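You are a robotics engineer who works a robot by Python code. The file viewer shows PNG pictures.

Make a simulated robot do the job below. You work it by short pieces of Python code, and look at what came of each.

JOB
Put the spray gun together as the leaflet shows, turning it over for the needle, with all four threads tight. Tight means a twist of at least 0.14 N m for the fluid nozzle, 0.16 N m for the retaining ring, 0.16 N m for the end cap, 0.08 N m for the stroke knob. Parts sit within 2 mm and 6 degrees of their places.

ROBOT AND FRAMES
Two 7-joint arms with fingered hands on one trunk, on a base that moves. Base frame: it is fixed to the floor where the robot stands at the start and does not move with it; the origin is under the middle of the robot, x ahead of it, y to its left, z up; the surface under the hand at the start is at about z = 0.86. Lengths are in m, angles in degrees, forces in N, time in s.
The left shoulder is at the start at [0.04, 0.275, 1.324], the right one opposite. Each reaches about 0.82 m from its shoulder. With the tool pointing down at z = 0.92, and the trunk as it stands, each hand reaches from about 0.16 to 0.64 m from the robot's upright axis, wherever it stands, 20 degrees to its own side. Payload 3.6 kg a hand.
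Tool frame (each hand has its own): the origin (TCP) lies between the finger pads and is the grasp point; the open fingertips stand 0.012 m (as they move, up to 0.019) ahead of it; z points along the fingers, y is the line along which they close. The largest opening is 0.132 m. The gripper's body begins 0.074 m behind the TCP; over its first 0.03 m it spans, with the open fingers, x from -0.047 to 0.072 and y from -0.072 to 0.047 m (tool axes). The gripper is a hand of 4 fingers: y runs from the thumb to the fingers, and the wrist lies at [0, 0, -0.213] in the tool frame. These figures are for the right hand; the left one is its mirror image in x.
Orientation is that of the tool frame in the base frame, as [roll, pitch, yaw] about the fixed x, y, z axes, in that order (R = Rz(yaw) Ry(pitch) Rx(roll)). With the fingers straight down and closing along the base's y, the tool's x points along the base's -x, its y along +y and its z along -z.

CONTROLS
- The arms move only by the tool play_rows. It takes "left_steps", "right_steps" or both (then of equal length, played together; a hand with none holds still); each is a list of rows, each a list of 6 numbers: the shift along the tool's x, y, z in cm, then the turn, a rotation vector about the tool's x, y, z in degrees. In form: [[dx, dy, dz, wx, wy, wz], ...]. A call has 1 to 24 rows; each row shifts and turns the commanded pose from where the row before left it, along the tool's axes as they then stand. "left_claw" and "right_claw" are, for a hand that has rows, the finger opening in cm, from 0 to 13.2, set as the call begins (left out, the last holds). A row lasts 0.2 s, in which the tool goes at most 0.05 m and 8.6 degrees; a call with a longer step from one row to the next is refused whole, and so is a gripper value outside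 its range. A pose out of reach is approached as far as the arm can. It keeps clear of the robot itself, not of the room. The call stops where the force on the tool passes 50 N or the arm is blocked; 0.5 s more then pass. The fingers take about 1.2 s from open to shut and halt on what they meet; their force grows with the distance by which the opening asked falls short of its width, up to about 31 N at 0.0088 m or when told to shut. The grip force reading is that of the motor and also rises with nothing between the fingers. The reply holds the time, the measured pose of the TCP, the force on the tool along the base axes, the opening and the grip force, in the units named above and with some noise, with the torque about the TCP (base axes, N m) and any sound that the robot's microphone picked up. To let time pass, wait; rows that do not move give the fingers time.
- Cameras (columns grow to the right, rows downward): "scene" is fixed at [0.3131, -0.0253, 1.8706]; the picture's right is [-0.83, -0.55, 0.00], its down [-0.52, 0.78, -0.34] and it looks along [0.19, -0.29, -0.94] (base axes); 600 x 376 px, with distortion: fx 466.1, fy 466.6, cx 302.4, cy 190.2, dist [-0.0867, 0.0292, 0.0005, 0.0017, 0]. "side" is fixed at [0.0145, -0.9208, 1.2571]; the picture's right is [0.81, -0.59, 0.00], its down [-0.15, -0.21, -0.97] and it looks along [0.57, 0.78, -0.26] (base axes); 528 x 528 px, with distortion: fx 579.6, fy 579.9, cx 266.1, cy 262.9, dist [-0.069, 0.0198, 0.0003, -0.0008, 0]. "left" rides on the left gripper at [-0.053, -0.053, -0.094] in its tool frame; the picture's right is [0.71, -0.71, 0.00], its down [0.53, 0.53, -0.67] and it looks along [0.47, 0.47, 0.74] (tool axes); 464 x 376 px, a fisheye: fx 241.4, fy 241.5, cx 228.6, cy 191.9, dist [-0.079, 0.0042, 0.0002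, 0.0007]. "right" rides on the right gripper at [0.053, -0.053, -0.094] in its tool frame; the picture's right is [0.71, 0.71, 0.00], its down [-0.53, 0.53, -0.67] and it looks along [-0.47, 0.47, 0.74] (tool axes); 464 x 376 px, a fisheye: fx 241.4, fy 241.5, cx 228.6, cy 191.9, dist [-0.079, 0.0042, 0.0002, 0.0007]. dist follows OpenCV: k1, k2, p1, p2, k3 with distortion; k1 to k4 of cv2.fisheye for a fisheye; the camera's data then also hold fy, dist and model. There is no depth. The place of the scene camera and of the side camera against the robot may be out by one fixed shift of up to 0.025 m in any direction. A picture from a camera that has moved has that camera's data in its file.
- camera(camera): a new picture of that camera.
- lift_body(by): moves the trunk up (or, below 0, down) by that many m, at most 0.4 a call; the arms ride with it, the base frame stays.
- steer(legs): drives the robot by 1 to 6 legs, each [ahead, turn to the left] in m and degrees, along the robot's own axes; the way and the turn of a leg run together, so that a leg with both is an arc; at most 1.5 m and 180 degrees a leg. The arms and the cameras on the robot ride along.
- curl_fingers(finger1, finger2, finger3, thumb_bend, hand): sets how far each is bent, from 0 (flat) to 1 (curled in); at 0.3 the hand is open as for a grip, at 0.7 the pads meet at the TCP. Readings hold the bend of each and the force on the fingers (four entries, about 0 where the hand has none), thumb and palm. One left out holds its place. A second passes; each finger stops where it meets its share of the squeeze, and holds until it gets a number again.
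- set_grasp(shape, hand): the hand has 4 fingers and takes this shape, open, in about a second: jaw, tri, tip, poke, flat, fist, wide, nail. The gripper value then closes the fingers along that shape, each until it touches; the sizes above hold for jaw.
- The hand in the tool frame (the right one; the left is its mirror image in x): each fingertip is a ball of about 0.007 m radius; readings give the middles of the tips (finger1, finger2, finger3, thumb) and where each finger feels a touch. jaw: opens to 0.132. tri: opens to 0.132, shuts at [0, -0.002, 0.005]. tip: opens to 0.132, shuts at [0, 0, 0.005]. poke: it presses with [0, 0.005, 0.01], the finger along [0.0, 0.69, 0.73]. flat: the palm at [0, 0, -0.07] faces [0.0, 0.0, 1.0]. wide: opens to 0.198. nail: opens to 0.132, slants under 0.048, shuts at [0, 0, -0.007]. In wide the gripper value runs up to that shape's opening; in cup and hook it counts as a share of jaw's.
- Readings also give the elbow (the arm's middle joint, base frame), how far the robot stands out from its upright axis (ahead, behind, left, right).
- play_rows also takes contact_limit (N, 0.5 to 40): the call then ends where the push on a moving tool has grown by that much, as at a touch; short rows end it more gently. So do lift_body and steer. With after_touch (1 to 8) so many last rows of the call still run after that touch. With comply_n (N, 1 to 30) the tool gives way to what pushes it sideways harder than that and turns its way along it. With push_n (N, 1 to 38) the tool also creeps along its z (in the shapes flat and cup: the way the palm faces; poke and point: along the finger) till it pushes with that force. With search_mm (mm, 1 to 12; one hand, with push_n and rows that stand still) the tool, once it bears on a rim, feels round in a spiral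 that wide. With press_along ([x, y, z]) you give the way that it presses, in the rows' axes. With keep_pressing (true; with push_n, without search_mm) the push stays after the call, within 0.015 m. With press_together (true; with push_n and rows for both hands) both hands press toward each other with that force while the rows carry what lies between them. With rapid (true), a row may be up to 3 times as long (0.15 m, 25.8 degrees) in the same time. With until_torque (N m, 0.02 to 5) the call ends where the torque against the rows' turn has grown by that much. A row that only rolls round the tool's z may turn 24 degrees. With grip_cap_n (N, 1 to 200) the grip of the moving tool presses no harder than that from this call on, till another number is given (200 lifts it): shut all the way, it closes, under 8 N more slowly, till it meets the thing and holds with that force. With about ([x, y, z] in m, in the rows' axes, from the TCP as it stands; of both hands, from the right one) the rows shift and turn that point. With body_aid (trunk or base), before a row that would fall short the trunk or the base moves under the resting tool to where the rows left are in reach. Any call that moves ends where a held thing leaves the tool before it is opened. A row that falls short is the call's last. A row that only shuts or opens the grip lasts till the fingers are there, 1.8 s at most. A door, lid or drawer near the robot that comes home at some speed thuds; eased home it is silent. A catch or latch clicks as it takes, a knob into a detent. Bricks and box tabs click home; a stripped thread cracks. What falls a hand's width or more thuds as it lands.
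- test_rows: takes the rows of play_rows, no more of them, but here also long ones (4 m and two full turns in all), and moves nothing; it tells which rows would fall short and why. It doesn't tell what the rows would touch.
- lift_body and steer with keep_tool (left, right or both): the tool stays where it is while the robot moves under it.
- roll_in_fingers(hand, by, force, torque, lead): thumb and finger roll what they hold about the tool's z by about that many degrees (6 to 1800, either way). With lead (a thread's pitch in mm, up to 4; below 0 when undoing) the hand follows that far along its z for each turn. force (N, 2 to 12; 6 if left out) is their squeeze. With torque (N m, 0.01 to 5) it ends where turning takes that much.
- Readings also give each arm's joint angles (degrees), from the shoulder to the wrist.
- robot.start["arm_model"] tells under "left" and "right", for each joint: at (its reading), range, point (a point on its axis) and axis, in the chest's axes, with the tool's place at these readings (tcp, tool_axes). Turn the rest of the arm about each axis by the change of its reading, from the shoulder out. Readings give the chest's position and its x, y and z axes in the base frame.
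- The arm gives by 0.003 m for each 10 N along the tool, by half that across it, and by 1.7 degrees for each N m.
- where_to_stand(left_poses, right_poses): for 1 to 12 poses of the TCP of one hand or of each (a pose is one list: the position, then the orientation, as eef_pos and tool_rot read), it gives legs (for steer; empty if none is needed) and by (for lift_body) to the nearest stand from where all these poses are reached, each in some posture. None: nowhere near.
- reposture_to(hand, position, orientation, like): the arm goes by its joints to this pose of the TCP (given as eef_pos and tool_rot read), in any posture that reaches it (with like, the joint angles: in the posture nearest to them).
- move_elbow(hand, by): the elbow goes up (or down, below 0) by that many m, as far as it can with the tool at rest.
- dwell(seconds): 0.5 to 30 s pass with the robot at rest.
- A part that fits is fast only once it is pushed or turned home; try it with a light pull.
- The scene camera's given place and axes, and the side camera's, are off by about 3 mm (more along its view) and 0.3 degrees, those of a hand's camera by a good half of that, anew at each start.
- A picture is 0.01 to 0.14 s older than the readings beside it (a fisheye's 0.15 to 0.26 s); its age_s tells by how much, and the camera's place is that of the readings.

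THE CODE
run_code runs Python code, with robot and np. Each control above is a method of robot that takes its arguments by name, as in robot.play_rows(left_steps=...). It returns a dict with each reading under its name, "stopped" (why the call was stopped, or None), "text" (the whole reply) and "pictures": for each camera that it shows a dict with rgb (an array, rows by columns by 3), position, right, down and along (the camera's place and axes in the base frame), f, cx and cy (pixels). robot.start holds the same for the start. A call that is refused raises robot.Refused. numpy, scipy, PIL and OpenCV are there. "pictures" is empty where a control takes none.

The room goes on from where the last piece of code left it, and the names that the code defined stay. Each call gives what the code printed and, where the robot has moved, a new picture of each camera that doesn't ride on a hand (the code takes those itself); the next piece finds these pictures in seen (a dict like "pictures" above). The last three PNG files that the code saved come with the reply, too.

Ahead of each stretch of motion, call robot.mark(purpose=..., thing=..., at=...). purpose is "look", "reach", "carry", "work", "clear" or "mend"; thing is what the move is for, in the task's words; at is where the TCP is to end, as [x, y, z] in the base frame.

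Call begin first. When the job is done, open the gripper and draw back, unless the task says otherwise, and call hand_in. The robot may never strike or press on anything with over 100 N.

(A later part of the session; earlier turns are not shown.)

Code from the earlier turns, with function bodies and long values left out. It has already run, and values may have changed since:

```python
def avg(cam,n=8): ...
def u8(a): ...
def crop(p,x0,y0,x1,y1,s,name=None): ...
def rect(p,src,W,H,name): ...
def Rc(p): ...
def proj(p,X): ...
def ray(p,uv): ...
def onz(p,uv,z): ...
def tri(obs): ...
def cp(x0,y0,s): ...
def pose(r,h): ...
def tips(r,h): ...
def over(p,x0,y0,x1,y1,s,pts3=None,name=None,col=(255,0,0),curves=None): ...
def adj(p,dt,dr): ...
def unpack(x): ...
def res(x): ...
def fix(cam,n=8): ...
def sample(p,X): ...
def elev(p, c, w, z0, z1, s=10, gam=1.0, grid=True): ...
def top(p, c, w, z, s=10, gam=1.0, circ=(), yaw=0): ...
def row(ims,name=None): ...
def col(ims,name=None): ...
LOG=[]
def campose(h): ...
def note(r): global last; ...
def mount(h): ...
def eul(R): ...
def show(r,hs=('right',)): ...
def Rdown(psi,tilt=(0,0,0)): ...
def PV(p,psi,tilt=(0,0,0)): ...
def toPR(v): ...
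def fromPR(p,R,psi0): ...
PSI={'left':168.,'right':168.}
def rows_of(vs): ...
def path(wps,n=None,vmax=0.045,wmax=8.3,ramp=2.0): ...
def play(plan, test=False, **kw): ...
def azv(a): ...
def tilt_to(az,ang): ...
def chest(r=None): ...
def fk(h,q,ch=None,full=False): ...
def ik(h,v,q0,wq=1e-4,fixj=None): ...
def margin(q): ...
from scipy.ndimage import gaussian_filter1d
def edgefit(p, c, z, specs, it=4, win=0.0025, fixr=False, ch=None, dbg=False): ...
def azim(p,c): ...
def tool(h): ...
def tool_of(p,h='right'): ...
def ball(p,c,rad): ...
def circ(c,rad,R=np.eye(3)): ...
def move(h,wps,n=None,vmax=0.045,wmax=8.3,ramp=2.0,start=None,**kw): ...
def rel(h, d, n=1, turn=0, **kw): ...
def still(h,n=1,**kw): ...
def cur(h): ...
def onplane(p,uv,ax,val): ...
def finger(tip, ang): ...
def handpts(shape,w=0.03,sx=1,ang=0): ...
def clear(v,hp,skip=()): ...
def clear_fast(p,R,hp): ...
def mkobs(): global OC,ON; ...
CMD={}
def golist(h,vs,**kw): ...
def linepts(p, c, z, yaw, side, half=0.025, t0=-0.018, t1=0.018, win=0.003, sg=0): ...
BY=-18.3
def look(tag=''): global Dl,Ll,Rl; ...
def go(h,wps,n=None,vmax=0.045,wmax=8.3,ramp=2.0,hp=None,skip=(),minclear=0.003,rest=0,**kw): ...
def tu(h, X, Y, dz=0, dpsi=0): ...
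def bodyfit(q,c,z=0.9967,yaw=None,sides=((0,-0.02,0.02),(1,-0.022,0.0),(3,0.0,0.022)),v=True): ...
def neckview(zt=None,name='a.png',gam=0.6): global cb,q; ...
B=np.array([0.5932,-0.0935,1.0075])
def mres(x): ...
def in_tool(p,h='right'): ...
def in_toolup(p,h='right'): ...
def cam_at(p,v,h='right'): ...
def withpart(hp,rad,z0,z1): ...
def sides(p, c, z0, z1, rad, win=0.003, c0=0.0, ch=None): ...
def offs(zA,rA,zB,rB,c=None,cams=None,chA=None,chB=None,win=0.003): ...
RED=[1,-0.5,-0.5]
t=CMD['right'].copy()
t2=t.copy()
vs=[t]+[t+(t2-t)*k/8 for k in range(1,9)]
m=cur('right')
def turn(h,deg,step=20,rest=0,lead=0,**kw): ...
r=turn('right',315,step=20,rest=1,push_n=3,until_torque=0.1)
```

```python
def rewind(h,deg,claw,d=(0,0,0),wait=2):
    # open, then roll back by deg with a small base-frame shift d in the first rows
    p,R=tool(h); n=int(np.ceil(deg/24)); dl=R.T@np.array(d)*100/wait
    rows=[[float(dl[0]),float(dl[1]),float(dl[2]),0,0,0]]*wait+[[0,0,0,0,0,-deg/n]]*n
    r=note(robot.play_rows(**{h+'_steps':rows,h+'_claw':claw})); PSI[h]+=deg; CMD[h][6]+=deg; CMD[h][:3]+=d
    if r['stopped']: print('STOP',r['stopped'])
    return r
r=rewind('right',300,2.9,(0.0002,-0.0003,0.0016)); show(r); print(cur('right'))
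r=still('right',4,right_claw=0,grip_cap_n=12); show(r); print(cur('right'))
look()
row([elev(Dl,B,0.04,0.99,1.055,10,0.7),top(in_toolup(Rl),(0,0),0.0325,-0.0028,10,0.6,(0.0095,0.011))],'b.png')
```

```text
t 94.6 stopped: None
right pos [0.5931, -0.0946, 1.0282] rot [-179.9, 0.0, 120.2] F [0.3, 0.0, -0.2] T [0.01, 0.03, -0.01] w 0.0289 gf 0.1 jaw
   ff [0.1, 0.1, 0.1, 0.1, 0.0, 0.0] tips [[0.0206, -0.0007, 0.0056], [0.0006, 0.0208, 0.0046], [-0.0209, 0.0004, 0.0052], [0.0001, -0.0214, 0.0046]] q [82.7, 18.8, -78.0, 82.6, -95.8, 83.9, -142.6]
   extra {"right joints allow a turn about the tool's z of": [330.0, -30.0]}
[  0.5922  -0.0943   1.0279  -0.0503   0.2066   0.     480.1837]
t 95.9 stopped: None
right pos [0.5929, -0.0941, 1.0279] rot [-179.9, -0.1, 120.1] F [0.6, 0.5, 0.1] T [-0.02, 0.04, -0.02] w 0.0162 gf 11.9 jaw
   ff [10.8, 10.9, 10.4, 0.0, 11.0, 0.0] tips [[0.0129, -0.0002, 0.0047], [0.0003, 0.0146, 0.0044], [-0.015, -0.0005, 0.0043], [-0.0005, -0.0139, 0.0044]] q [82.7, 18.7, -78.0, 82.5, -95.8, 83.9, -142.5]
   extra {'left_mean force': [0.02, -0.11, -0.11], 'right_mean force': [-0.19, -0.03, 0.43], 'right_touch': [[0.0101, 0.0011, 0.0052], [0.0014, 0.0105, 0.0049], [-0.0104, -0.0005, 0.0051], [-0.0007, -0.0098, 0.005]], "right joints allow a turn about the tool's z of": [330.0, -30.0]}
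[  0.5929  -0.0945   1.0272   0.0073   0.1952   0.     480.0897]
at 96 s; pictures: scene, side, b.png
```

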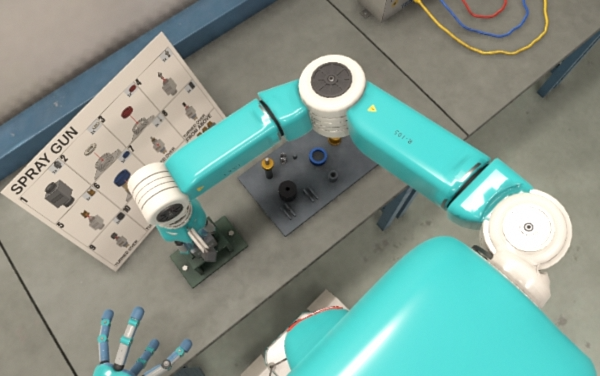

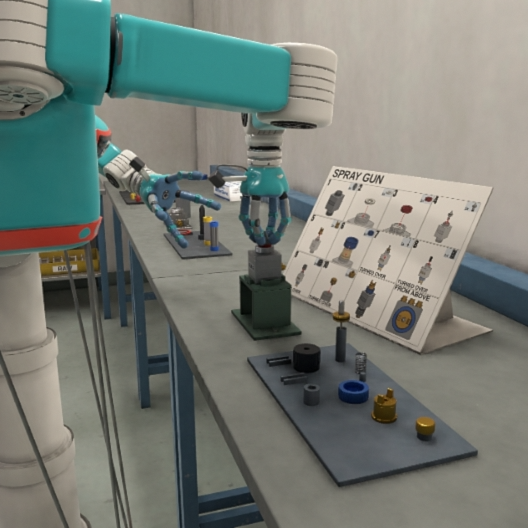

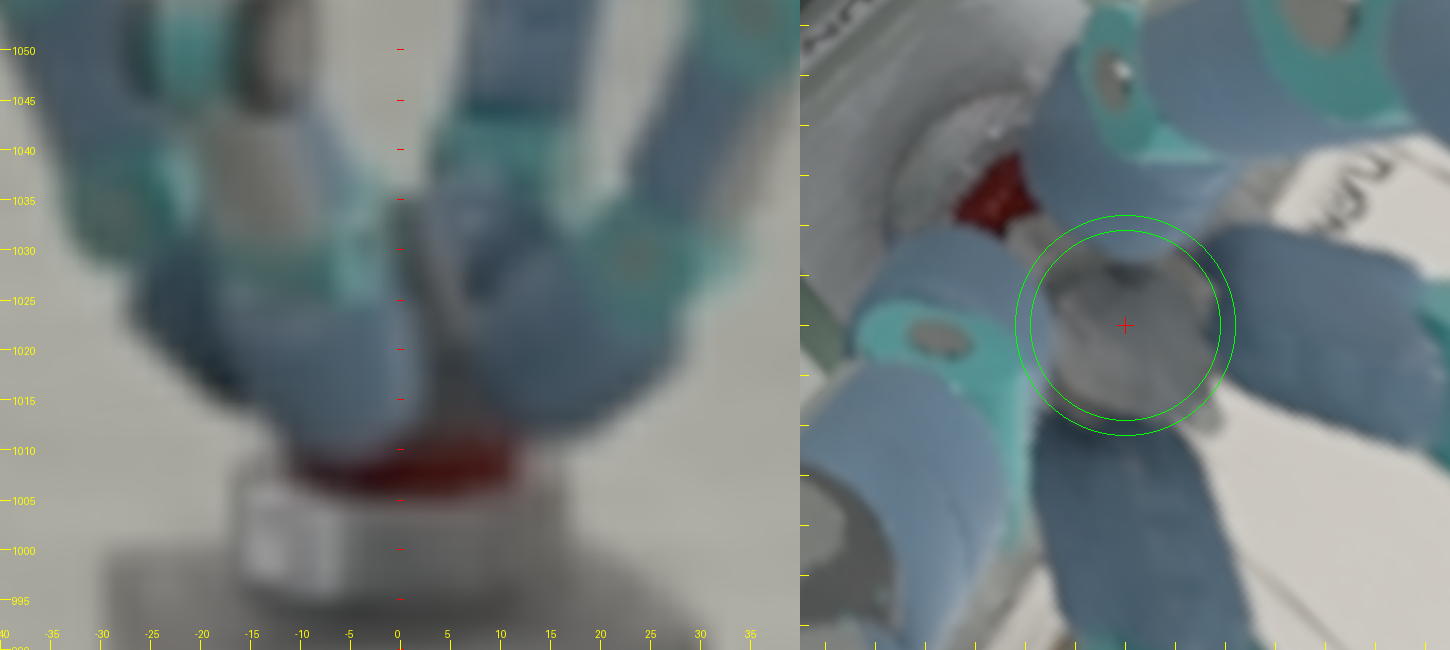

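```python
r=turn('right',300,step=15,rest=1,push_n=2,until_torque=0.09); show(r)
look()
row([elev(Dl,B,0.04,0.99,1.055,10,0.7),top(in_toolup(Rl),(0,0),0.0325,-0.0028,10,0.6,(0.0095,0.011))],'b.png')
```

```text
turned 299.9 now [  0.5919  -0.0939   1.0248   0.2243   0.0363   0.     180.194 ]
t 100.4 stopped: None
right pos [0.5921, -0.0929, 1.0243] rot [179.7, 0.0, -179.8] F [0.5, 1.8, 2.0] T [0.03, 0.02, 0.02] w 0.016 gf 12.1 jaw
   ff [11.1, 12.0, 11.7, 0.1, 11.3, 0.0] tips [[0.0129, -0.0002, 0.0047], [0.0003, 0.0146, 0.0044], [-0.015, -0.0005, 0.0043], [-0.0005, -0.0139, 0.0044]] q [73.0, 15.6, -65.2, 82.7, -107.6, 94.6, 155.2]
   extra {'right_touch': [[0.0106, 0.0016, 0.0053], [0.0022, 0.0099, 0.0048], [-0.011, -0.001, 0.0043], [-0.0012, -0.01, 0.005]], "right joints allow a turn about the tool's z of": [30.0, -330.0]}
at 100 s; pictures: scene, side, b.png
```

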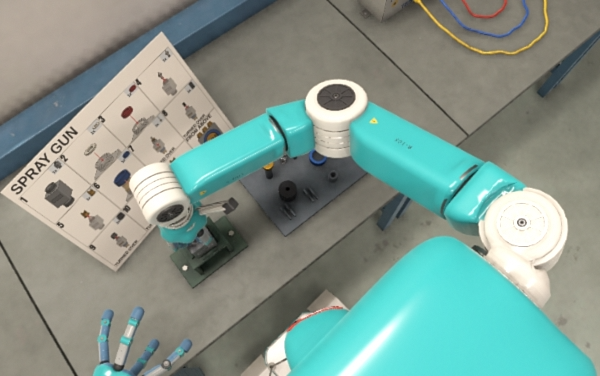

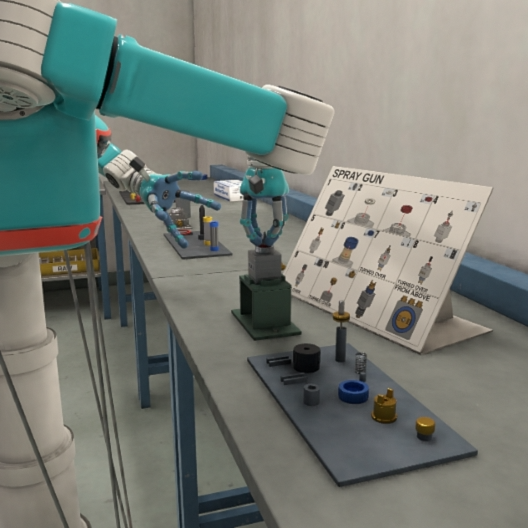

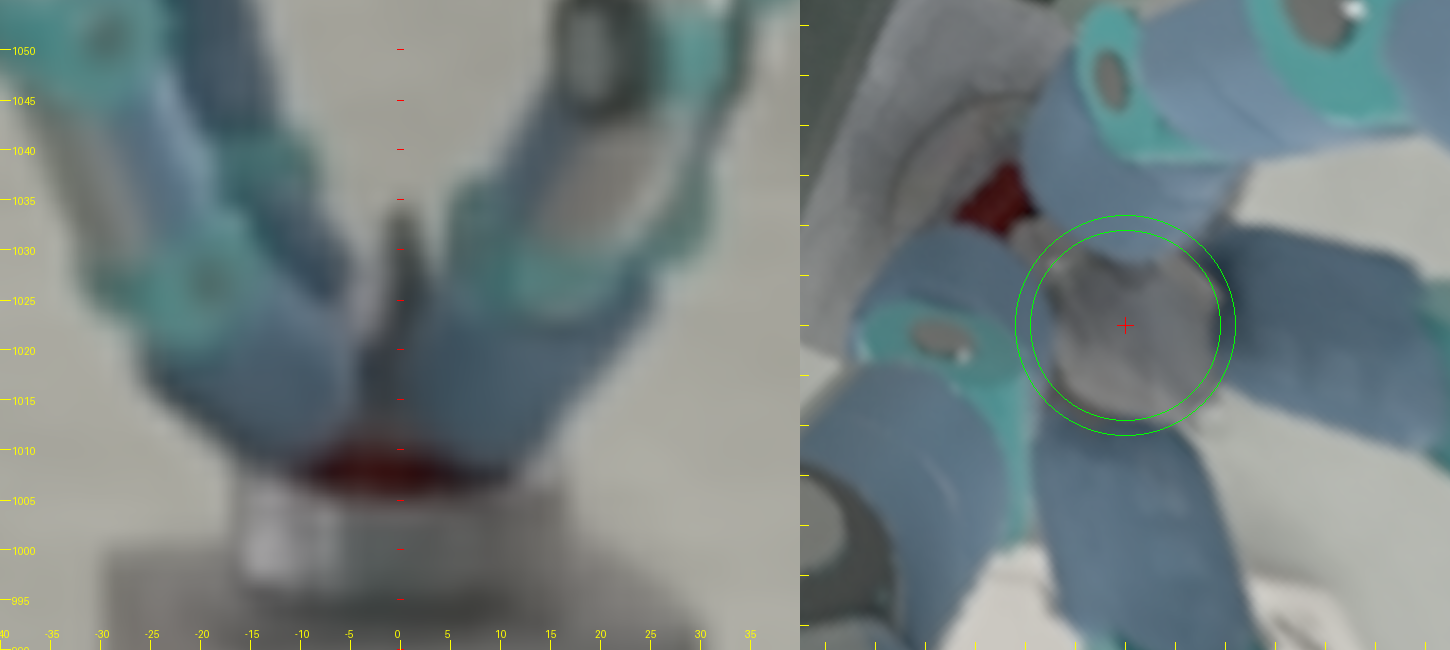

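```python
r=rewind('right',300,2.9,(0.0,0.0002,0.0009)); print(cur('right'))
r=still('right',4,right_claw=0,grip_cap_n=12); show(r); print(cur('right'))
if not r['stopped'] and max(abs(t_[2]-0.005) for t_ in r['right_touch'])<0.002:
    r=turn('right',300,step=13,rest=0,push_n=1.5,until_torque=0.08); show(r)
look()
row([elev(Dl,B,0.04,0.99,1.055,10,0.7),top(in_toolup(Rl),(0,0),0.0325,-0.0028,10,0.6,(0.0095,0.011))],'b.png')
```

```text
[  0.5923  -0.0944   1.0268   0.0064   0.1219   0.     480.1942]
t 106.1 stopped: None
right pos [0.5946, -0.0938, 1.0263] rot [-179.9, -0.1, 120.0] F [0.6, 1.2, -0.9] T [-0.03, -0.04, 0.04] w 0.0169 gf 11.2 jaw
   ff [10.7, 11.2, 10.2, 0.0, 10.3, 0.0] tips [[0.0147, -0.0002, 0.0045], [0.0002, 0.0142, 0.0057], [-0.0154, 0.0, 0.0042], [0.0009, -0.0146, 0.0054]] q [83.9, 19.0, -80.0, 82.6, -94.3, 81.9, -142.2]
   extra {'left_mean force': [-0.15, -0.07, -0.18], 'right_mean force': [0.21, -0.11, 0.35], 'right_touch': [[0.0097, 0.0003, 0.0051], [0.0006, 0.01, 0.005], [-0.0114, -0.001, 0.0039], [-0.0013, -0.0096, 0.0052]], "right joints allow a turn about the tool's z of": [330.0, -30.0]}
[  0.5938  -0.0941   1.0259   0.0438   0.1926   0.     480.028 ]
turned 300.0 now [  0.5923  -0.094    1.0243   0.1028  -0.0824   0.     180.0045]
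t 111.4 stopped: None
right pos [0.5931, -0.0931, 1.0245] rot [179.9, 0.1, 180.0] F [0.7, -0.8, 1.8] T [-0.02, -0.02, 0.01] w 0.0176 gf 12.2 jaw
   ff [11.5, 11.4, 11.0, 0.0, 11.3, 0.0] tips [[0.0147, -0.0002, 0.0045], [-0.0004, 0.0145, 0.0039], [-0.0154, 0.0, 0.0042], [0.0009, -0.0146, 0.0054]] q [76.3, 16.8, -70.1, 82.6, -103.6, 90.4, 156.6]
   extra {'right_touch': [[0.0096, 0.0007, 0.0051], [0.0012, 0.0104, 0.0031], [-0.011, -0.0012, 0.0047], [-0.0011, -0.0106, 0.0053]], "right joints allow a turn about the tool's z of": [30.0, -330.0]}
at 111 s; pictures: scene, side, b.png
```

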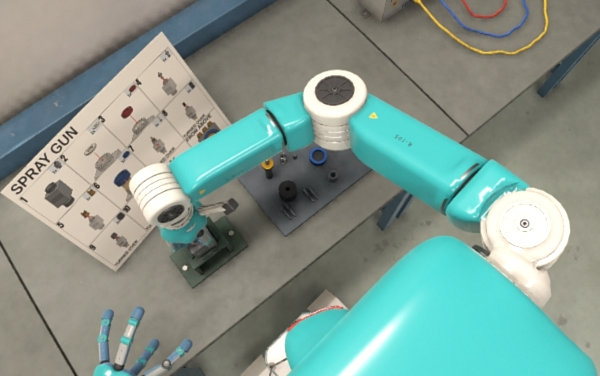

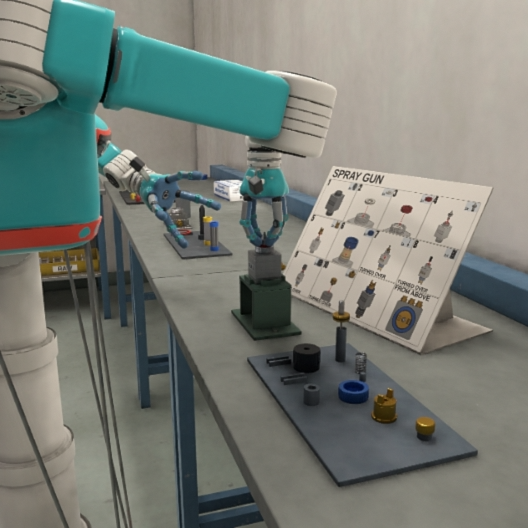

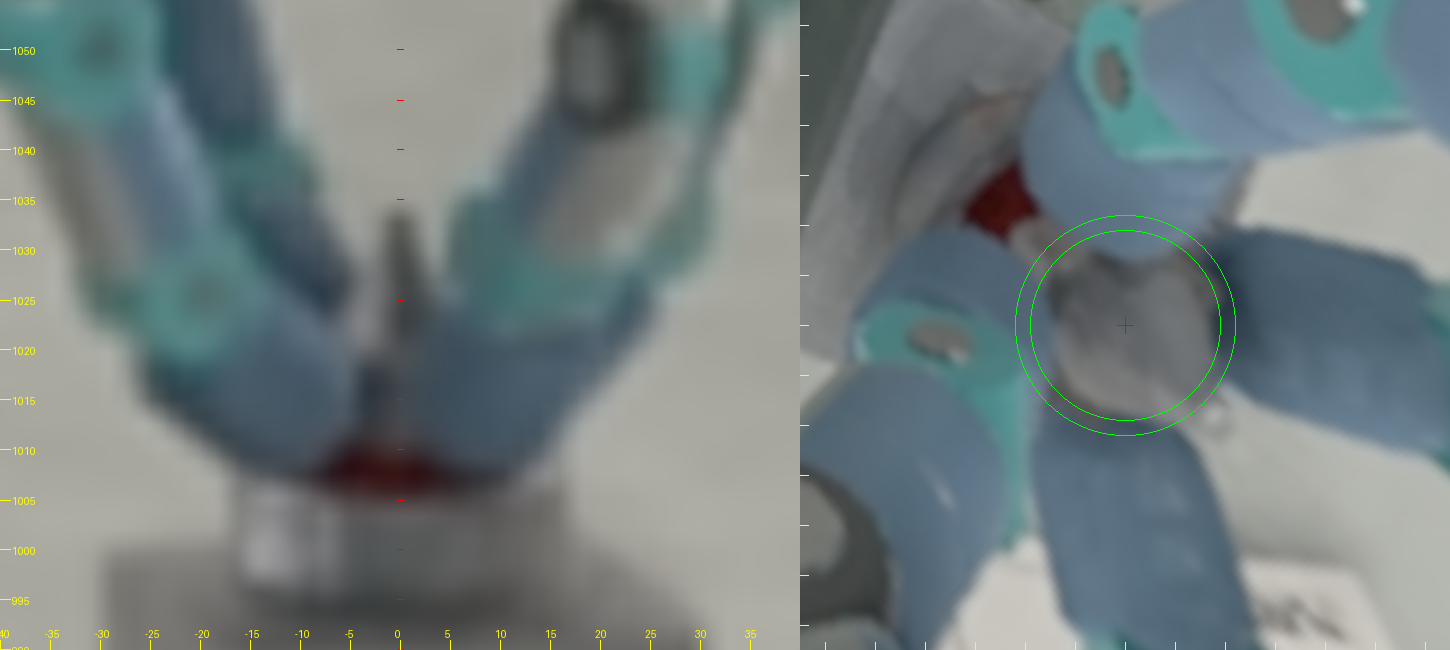

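```python
Dprev=Dl
r=rewind('right',240,2.9,(0.0,0.0,0.0008)); print(cur('right'))
r=still('right',4,right_claw=0,grip_cap_n=12); show(r); print(cur('right'))
if not r['stopped'] and max(abs(t_[2]-0.005) for t_ in r['right_touch'])<0.0025:
    r=turn('right',240,step=10,rest=0,push_n=1.5,until_torque=0.08); show(r)
look()
row([elev(Dl,B,0.04,0.99,1.055,10,0.7),top(in_toolup(Rl),(0,0),0.0325,-0.0028,10,0.6,(0.0095,0.011))],'b.png')
```

```text
[  0.5922  -0.092    1.0244  -0.1378   0.0421   0.     420.4896]
t 116.8 stopped: None
right pos [0.5929, -0.092, 1.0244] rot [-179.9, 0.1, 60.3] F [0.3, 1.0, -1.3] T [-0.02, -0.02, 0.0] w 0.017 gf 8.0 jaw
   ff [8.2, 8.1, 7.6, 0.0, 7.1, 0.1] tips [[0.0142, 0.0009, 0.0052], [-0.0005, 0.015, 0.0052], [-0.0151, -0.0004, 0.0049], [-0.0002, -0.0127, 0.0052]] q [84.3, 18.9, -80.6, 82.4, -94.0, 81.5, -82.4]
   extra {'left_mean force': [-0.16, 0.05, -0.03], 'right_mean force': [0.53, 0.09, 0.42], 'right_touch': [[0.0099, 0.0012, 0.0046], [0.0009, 0.0113, 0.0048], [-0.0109, -0.0016, 0.0052], [-0.0002, -0.0092, 0.0053]], "right joints allow a turn about the tool's z of": [270.0, -90.0]}
[  0.5933  -0.0927   1.0247  -0.0069   0.07     0.     420.2875]
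turned 240.1 now [  0.5934  -0.0942   1.0239  -0.0636   0.2896   0.     180.2142]
t 122.1 stopped: None
right pos [0.5949, -0.0938, 1.024] rot [-179.9, -0.3, -179.9] F [-1.1, -2.0, 0.5] T [-0.01, -0.03, 0.04] w 0.0175 gf 8.8 jaw
   ff [11.3, 9.5, 10.5, 0.0, 8.9, 0.0] tips [[0.0135, 0.0001, 0.0054], [0.0006, 0.0138, 0.0048], [-0.0145, 0.0001, 0.0045], [-0.0003, -0.0127, 0.0046]] q [79.0, 17.6, -73.7, 82.1, -100.0, 87.4, 156.7]
   extra {'right_touch': [[0.0099, 0.0012, 0.006], [0.0015, 0.011, 0.0048], [-0.0115, -0.0009, 0.0046], [-0.0013, -0.01, 0.0043]], "right joints allow a turn about the tool's z of": [30.0, -330.0]}
at 122 s; pictures: scene, side, b.png
```

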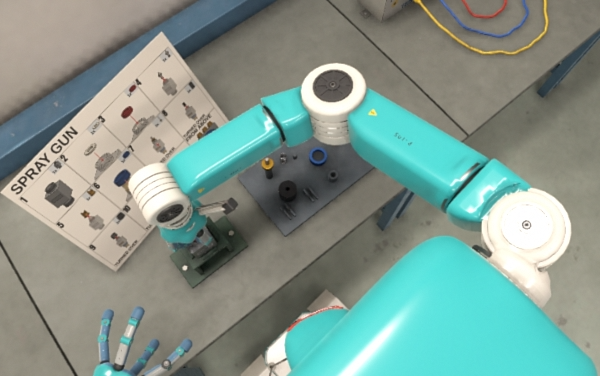

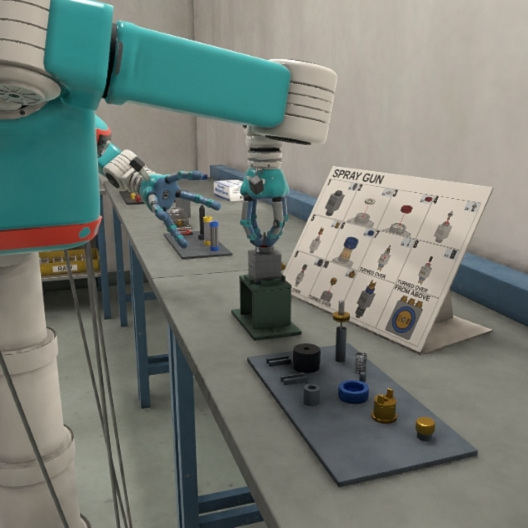

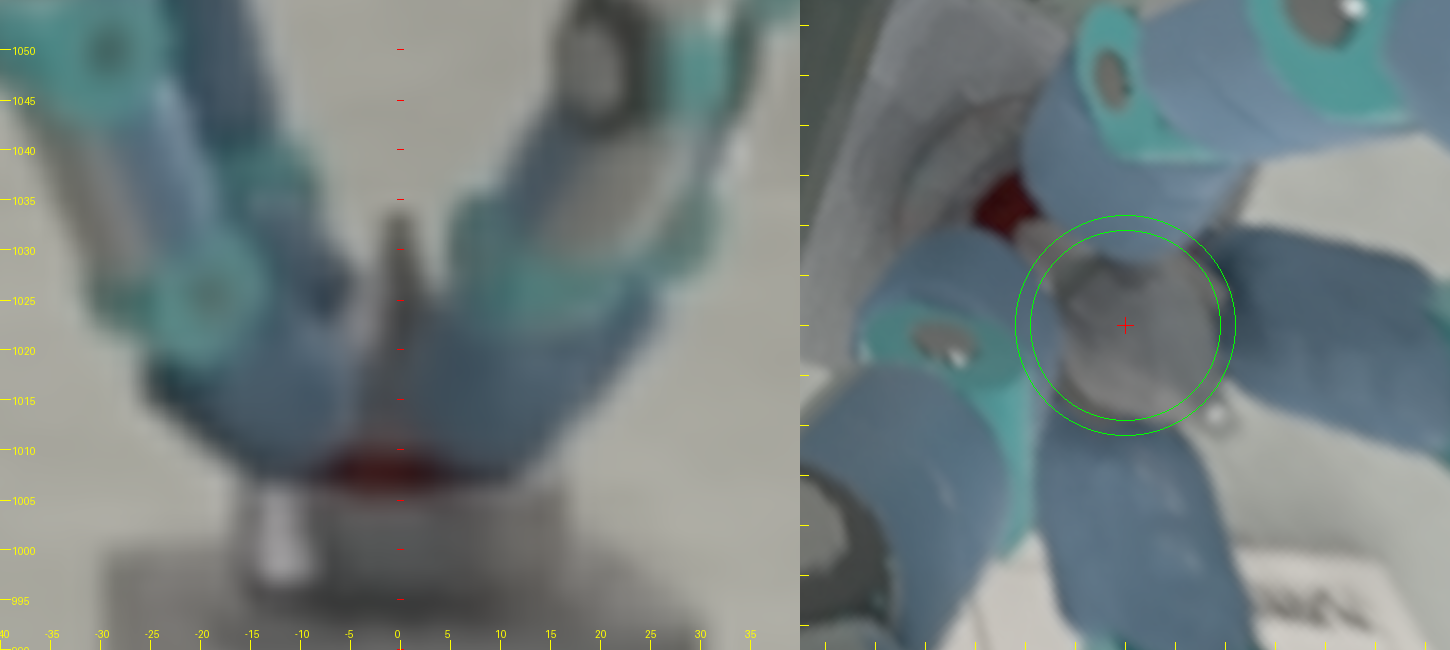

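```python
HIST=[('1155',Rl,Dl,Ll)]
def vprof(p,c,a0,a1,z0,z1):
    d=np.array([c[0],c[1],0.])-np.array([*p['position'][:2],0.]); d/=np.linalg.norm(d); e=np.array([d[1],-d[0],0])
    a=np.linspace(a0,a1,21); z=np.arange(z0,z1,0.00025); A,Z=np.meshgrid(a,z)
    return z,sample(p,np.array([c[0],c[1],0.])+A[...,None]*e+Z[...,None]*np.array([0,0,1.])).mean(1)
for p in (Dprev,Dl):
    z,I=vprof(p,B,-0.002,0.002,1.030,1.038); print(np.round(I.mean(1)[::2]))
row([elev(p,B,0.015,1.0,1.042,18,0.7) for p in (Dprev,Dl)]+[elev(Ll,B,0.015,1.0,1.042,18,0.6)],'a.png')
crop(Rl,190,120,270,210,12,'b.png')
print([ (l['clock'],l.get('heard')) for l in LOG if l.get('heard')])
```

```text
[ 63.  65.  69.  73.  74.  76.  83.  94. 104. 113. 122. 126. 127. 127. 129. 130. 130.]
[ 71.  73.  77.  81.  83.  85.  92. 102. 112. 121. 128. 131. 129. 128. 128. 128. 128.]
[(21.1, 'thud')]
at 122 s; pictures: a.png, b.png
```

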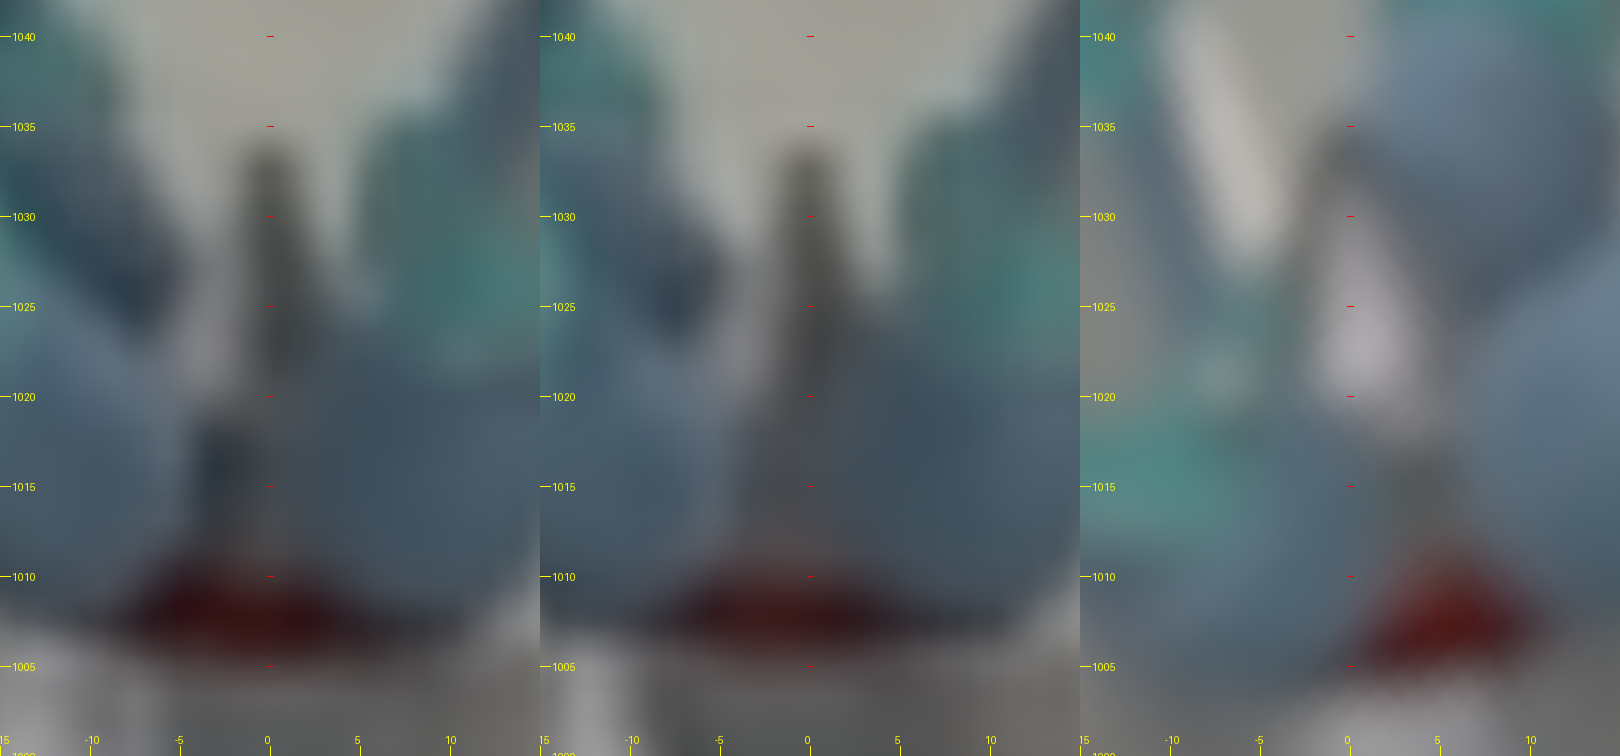

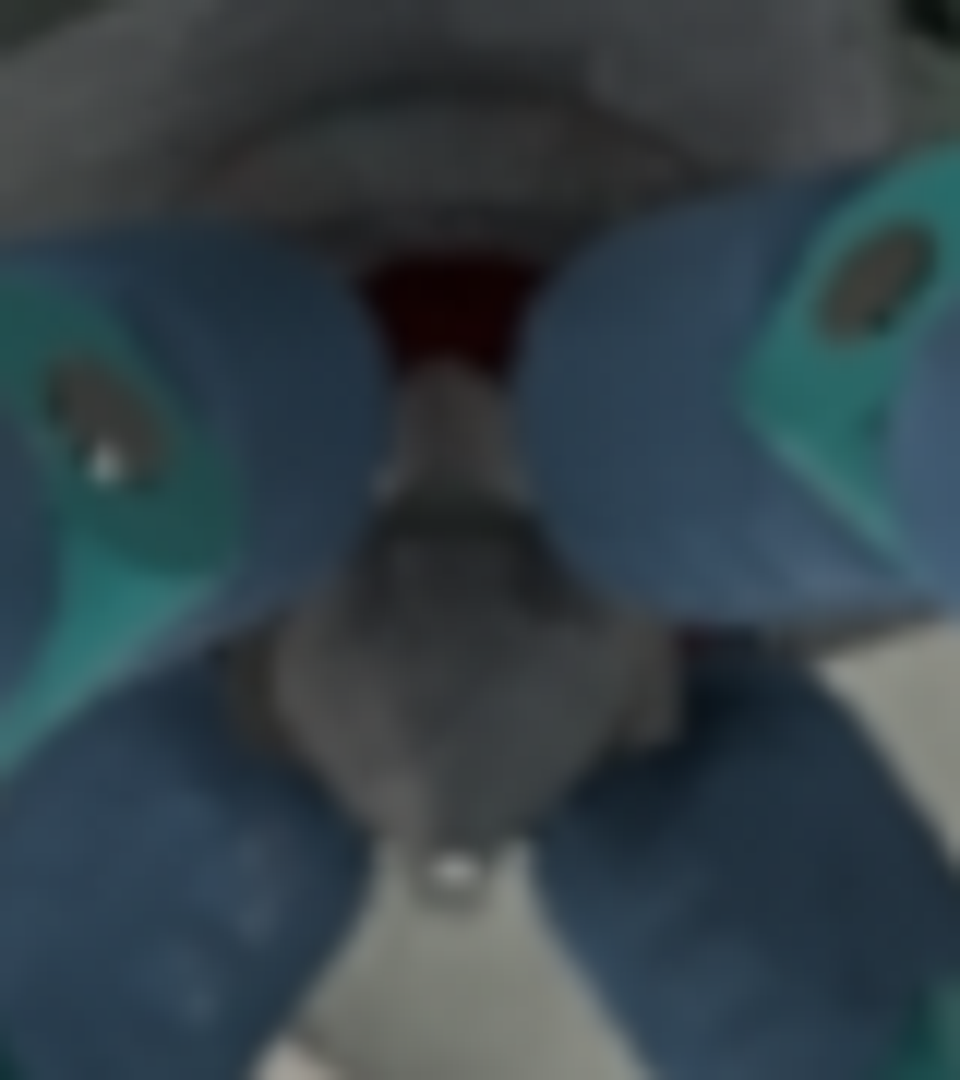

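```python
r=rewind('right',300,2.9,(-0.0003,-0.0002,0.0006)); print(cur('right'))
r=still('right',5,right_claw=0,grip_cap_n=13); show(r); print(cur('right'))
if not r['stopped'] and max(abs(t_[2]-0.005) for t_ in r['right_touch'])<0.0025:
    r=turn('right',300,step=12.5,rest=0,push_n=1.5,until_torque=0.08); show(r)
look(); HIST.append(('s5',Rl,Dl,Ll))
row([elev(Dl,B,0.04,0.99,1.055,10,0.7),crop(Rl,190,120,270,210,8)],'b.png')
```

```text
[  0.5931  -0.0941   1.0244   0.1795   0.1951   0.     480.092 ]
t 128.4 stopped: None
right pos [0.5939, -0.0948, 1.0246] rot [-180.0, -0.4, 120.1] F [1.1, 0.4, 0.5] T [-0.02, -0.06, 0.0] w 0.0164 gf 12.4 jaw
   ff [12.2, 12.1, 12.4, 0.0, 9.9, 0.1] tips [[0.0137, -0.0004, 0.0049], [0.0, 0.0138, 0.0043], [-0.0147, 0.0, 0.005], [0.0, -0.013, 0.0034]] q [85.6, 19.3, -82.6, 82.6, -92.2, 79.6, -142.2]
   extra {'left_mean force': [0.17, -0.12, 0.01], 'right_mean force': [0.56, 0.23, 0.12], 'right_touch': [[0.0101, 0.0008, 0.0055], [0.0014, 0.0113, 0.0048], [-0.0111, -0.0011, 0.0043], [-0.0008, -0.0086, 0.0039]], "right joints allow a turn about the tool's z of": [330.0, -30.0]}
[  0.5927  -0.0943   1.0244   0.2783   0.25     0.     480.1035]
turned 213.5 now [  0.5924  -0.0933   1.0262   0.0739  -0.3601   0.     266.6344]
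t 133.0 stopped: stopped in row 18 (right hand): the torque grew by the amount asked; the commanded pose is now the measured one
right pos [0.5926, -0.0923, 1.0265] rot [-179.6, 0.1, -93.4] F [1.9, -0.2, 2.4] T [-0.01, -0.06, -0.03] w 0.0161 gf 12.8 jaw
   ff [10.5, 9.7, 8.9, 0.0, 18.5, 0.0] tips [[0.0123, 0.0, 0.0047], [0.0001, 0.0108, 0.0036], [-0.0121, -0.0002, 0.0041], [0.0004, -0.0094, 0.0018]] q [83.4, 19.1, -79.3, 83.1, -95.4, 82.3, 71.6]
   extra {'right_touch': [[0.0116, 0.0005, 0.0098], [0.0032, 0.01, 0.0105], [-0.011, -0.0018, 0.0097], [-0.0022, -0.0097, 0.0087]], "right joints allow a turn about the tool's z of": [100.0, -240.0], 'stopped in row 18 (right hand)': 'the torque grew by the amount asked; the commanded pose is now the measured one'}
at 133 s; pictures: scene, side, b.png
```

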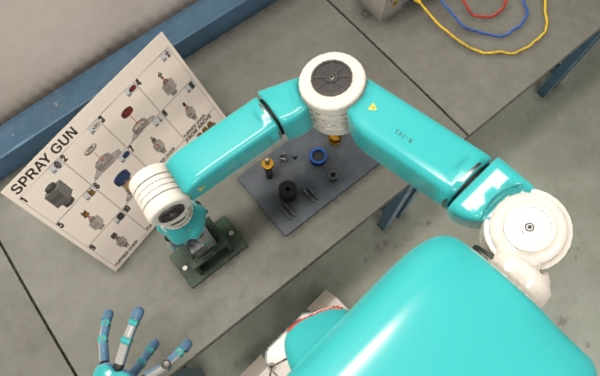

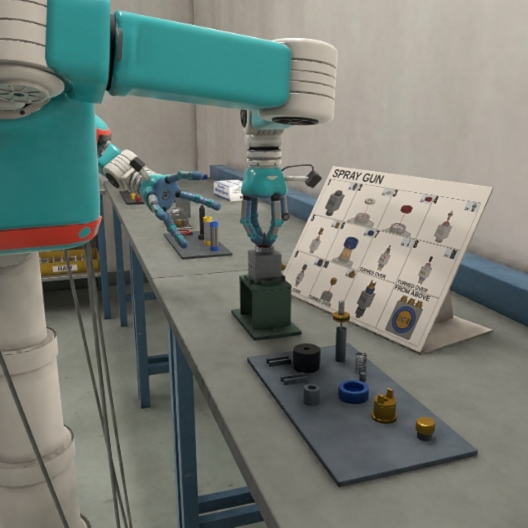

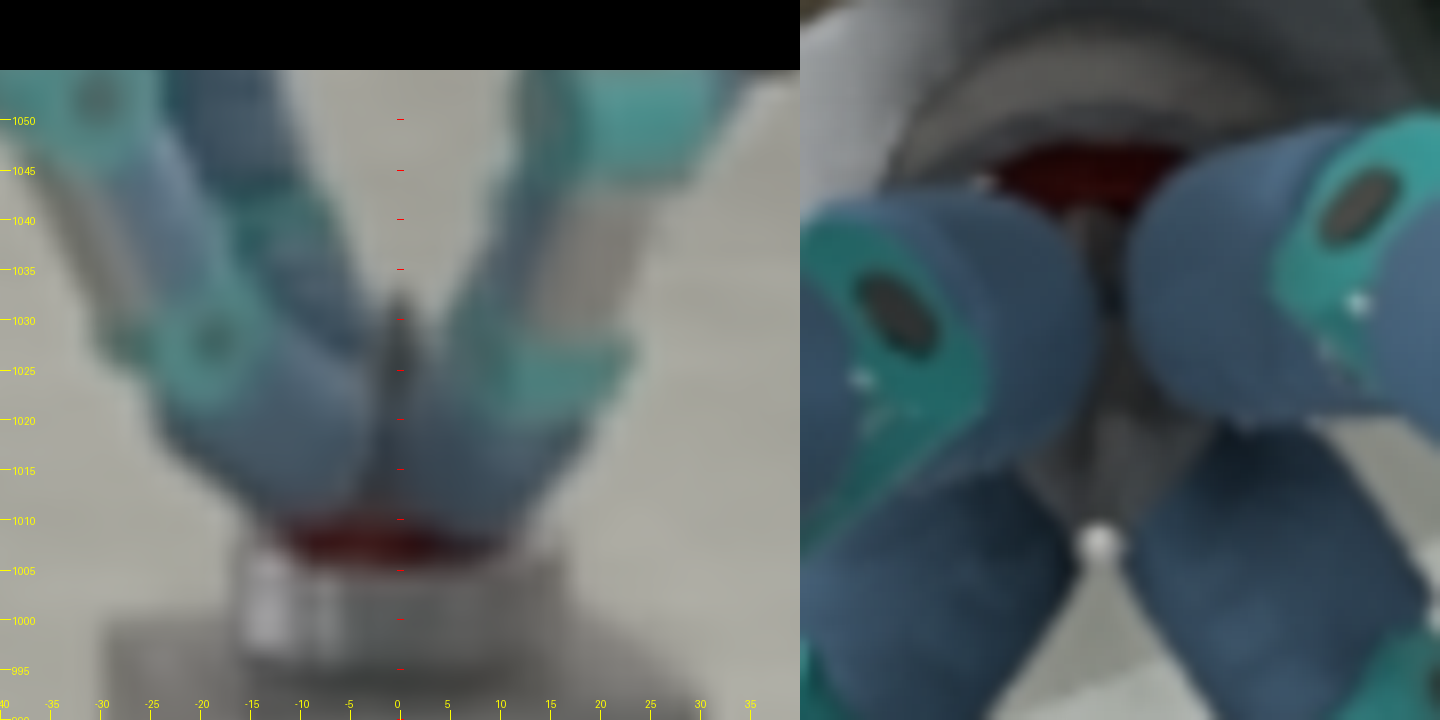

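```python
r=turn('right',36,step=2,until_torque=0.2); show(r)
look(); HIST.append(('t1',Rl,Dl,Ll))
row([crop(HIST[-2][1],190,120,270,210,8),crop(Rl,190,120,270,210,8)],'b.png')
```

```text
turned 29.1 now [  0.593   -0.0937   1.027   -0.0526  -0.5384  -0.     237.4866]
t 138.2 stopped: stopped in row 17 (right hand): the torque grew by the amount asked; the commanded pose is now the measured one
right pos [0.5926, -0.0924, 1.0268] rot [-179.5, 0.3, -122.5] F [1.3, 1.0, 2.4] T [-0.01, -0.01, 0.07] w 0.0159 gf 12.6 jaw
   ff [12.3, 8.7, 11.7, 0.0, 13.2, 0.0] tips [[0.0123, 0.0, 0.0047], [0.0001, 0.0108, 0.0036], [-0.0121, -0.0002, 0.0041], [0.0004, -0.0094, 0.0018]] q [82.9, 19.0, -78.6, 83.2, -96.2, 83.1, 100.8]
   extra {'right_touch': [[0.011, 0.0, 0.0104], [0.0043, 0.0091, 0.0103], [-0.0108, -0.0009, 0.0098], [-0.0012, -0.01, 0.0081]], "right joints allow a turn about the tool's z of": [70.0, -270.0], 'stopped in row 17 (right hand)': 'the torque grew by the amount asked; the commanded pose is now the measured one'}
at 138 s; pictures: scene, side, b.png
```

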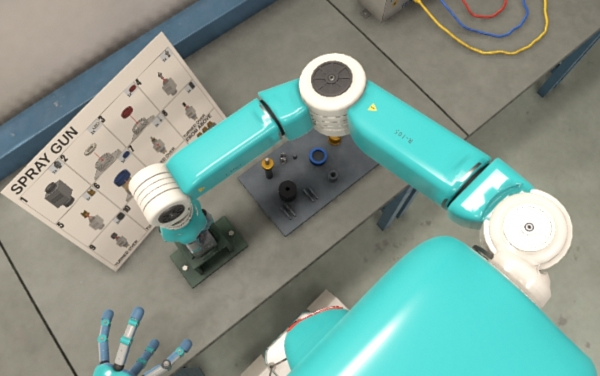

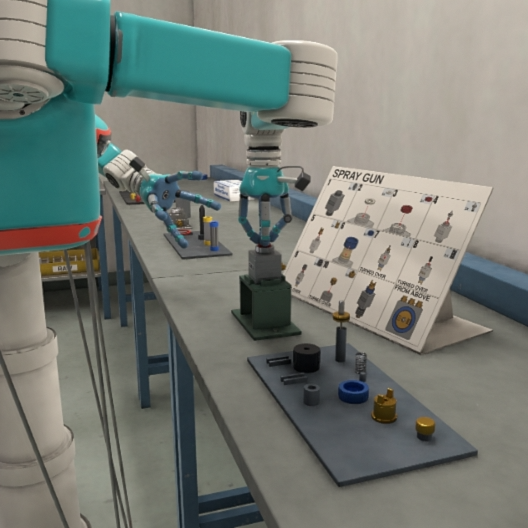

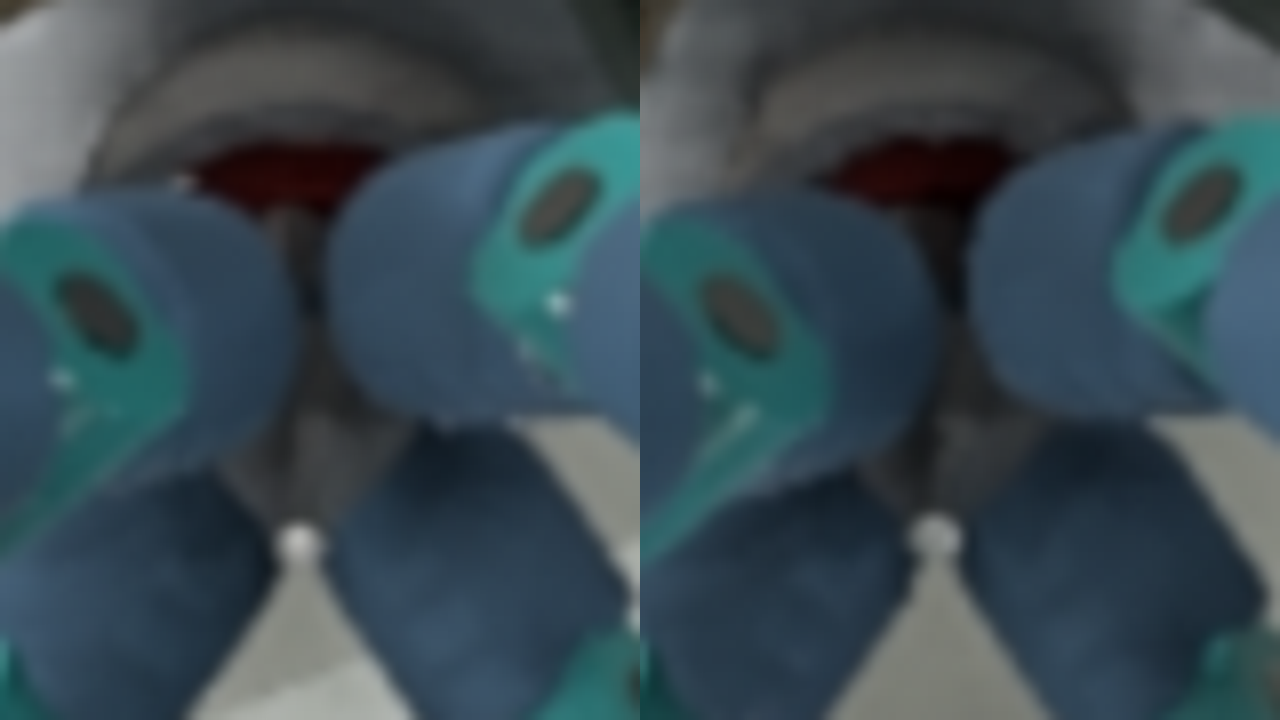

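```python
r=turn('right',5,step=1.25,until_torque=0.2); show(r)
```

```text
turned 4.6 now [  0.5925  -0.0934   1.0265  -0.3421  -0.3463  -0.     232.8827]
t 139.5 stopped: None
right pos [0.5923, -0.092, 1.027] rot [-179.5, -0.1, -127.1] F [1.0, 1.1, 3.6] T [-0.05, -0.06, 0.2] w 0.0158 gf 12.7 jaw
   ff [11.8, 8.4, 11.8, 0.0, 14.3, 0.0] tips [[0.0123, 0.0, 0.0047], [-0.0001, 0.0103, 0.004], [-0.0121, -0.0002, 0.0041], [0.0004, -0.0094, 0.0018]] q [82.9, 18.7, -78.5, 83.0, -96.3, 83.5, 105.4]
   extra {'right_touch': [[0.0118, -0.0008, 0.0105], [0.0005, 0.0093, 0.0101], [-0.0107, -0.0014, 0.0095], [-0.0014, -0.0106, 0.0081]], "right joints allow a turn about the tool's z of": [70.0, -270.0]}
at 139 s; pictures: scene, side
```

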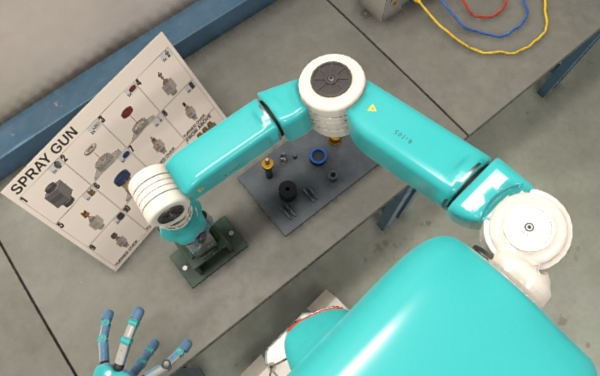

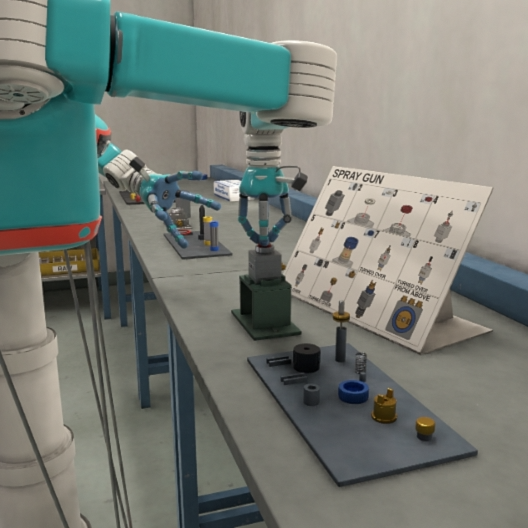

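```python
r=turn('right',3,step=1,until_torque=0.1); show(r)
tq=r['right_wrist_torque'][2]
if tq>0.19 or r['stopped']:
    robot.mark(purpose='clear',thing='fluid nozzle',at=[0.5928,-0.0938,1.07])
    CMD['right']=cur('right'); CMD['right'][3:6]*=0.7
    t=CMD['right'].copy(); vs=[]
    for dz in (0.0,0.0003,0.001,0.004,0.016,0.032,0.044,0.048,0.048):
        w=t.copy(); w[2]+=dz; w[3:6]*=max(0,1-dz/0.04); vs.append(w)
    r=golist('right',vs,right_claw=4.2); show(r); m=cur('right'); print(m)
    look(); HIST.append(('noz done',Rl,Dl,Ll)); vv=CMD['right'].copy(); vv[2:6]=m[2:6]; q=cam_at(Rl,vv)
    row([top(q,B,0.03,1.0195,10,0.7,(0.0095,),BY),elev(Dl,B,0.025,0.99,1.05,10,0.7),elev(Ll,B,0.025,0.99,1.05,10,0.6)],'a.png')
```

```text
turned 3.1 now [  0.5929  -0.094    1.0265  -0.0947  -0.4588  -0.     229.7853]
t 140.3 stopped: None
right pos [0.5928, -0.0936, 1.0268] rot [-179.6, 0.2, -130.2] F [0.7, 1.2, 3.8] T [-0.1, -0.02, 0.24] w 0.0158 gf 13.0 jaw
   ff [11.9, 8.2, 12.0, 0.0, 15.0, 0.0] tips [[0.0123, 0.0, 0.0047], [-0.0001, 0.0103, 0.004], [-0.0121, -0.0002, 0.0041], [0.0004, -0.0094, 0.0018]] q [82.7, 18.9, -78.3, 83.2, -96.3, 83.3, 108.5]
   extra {'right_touch': [[0.0115, -0.0006, 0.0104], [-0.0011, 0.0097, 0.0108], [-0.0109, -0.0015, 0.0108], [0.0008, -0.0105, 0.0083]], "right joints allow a turn about the tool's z of": [60.0, -280.0]}
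t 142.8 stopped: None
right pos [0.5938, -0.0939, 1.0747] rot [-179.7, 0.3, -130.5] F [0.9, 0.5, -0.6] T [0.01, -0.01, -0.02] w 0.0411 gf 0.1 jaw
   ff [0.0, 0.1, 0.0, 0.0, 0.0, 0.0] tips [[0.0268, 0.0003, 0.0046], [0.0004, 0.0286, 0.0051], [-0.0285, 0.0, 0.0053], [-0.0001, -0.0277, 0.0057]] q [86.6, 20.7, -75.1, 84.7, -92.5, 87.1, 109.1]
   extra {"right joints allow a turn about the tool's z of": [60.0, -280.0]}
[  0.5935  -0.0941   1.0745   0.0401  -0.4161   0.     229.461 ]
at 143 s; pictures: scene, side, a.png
```

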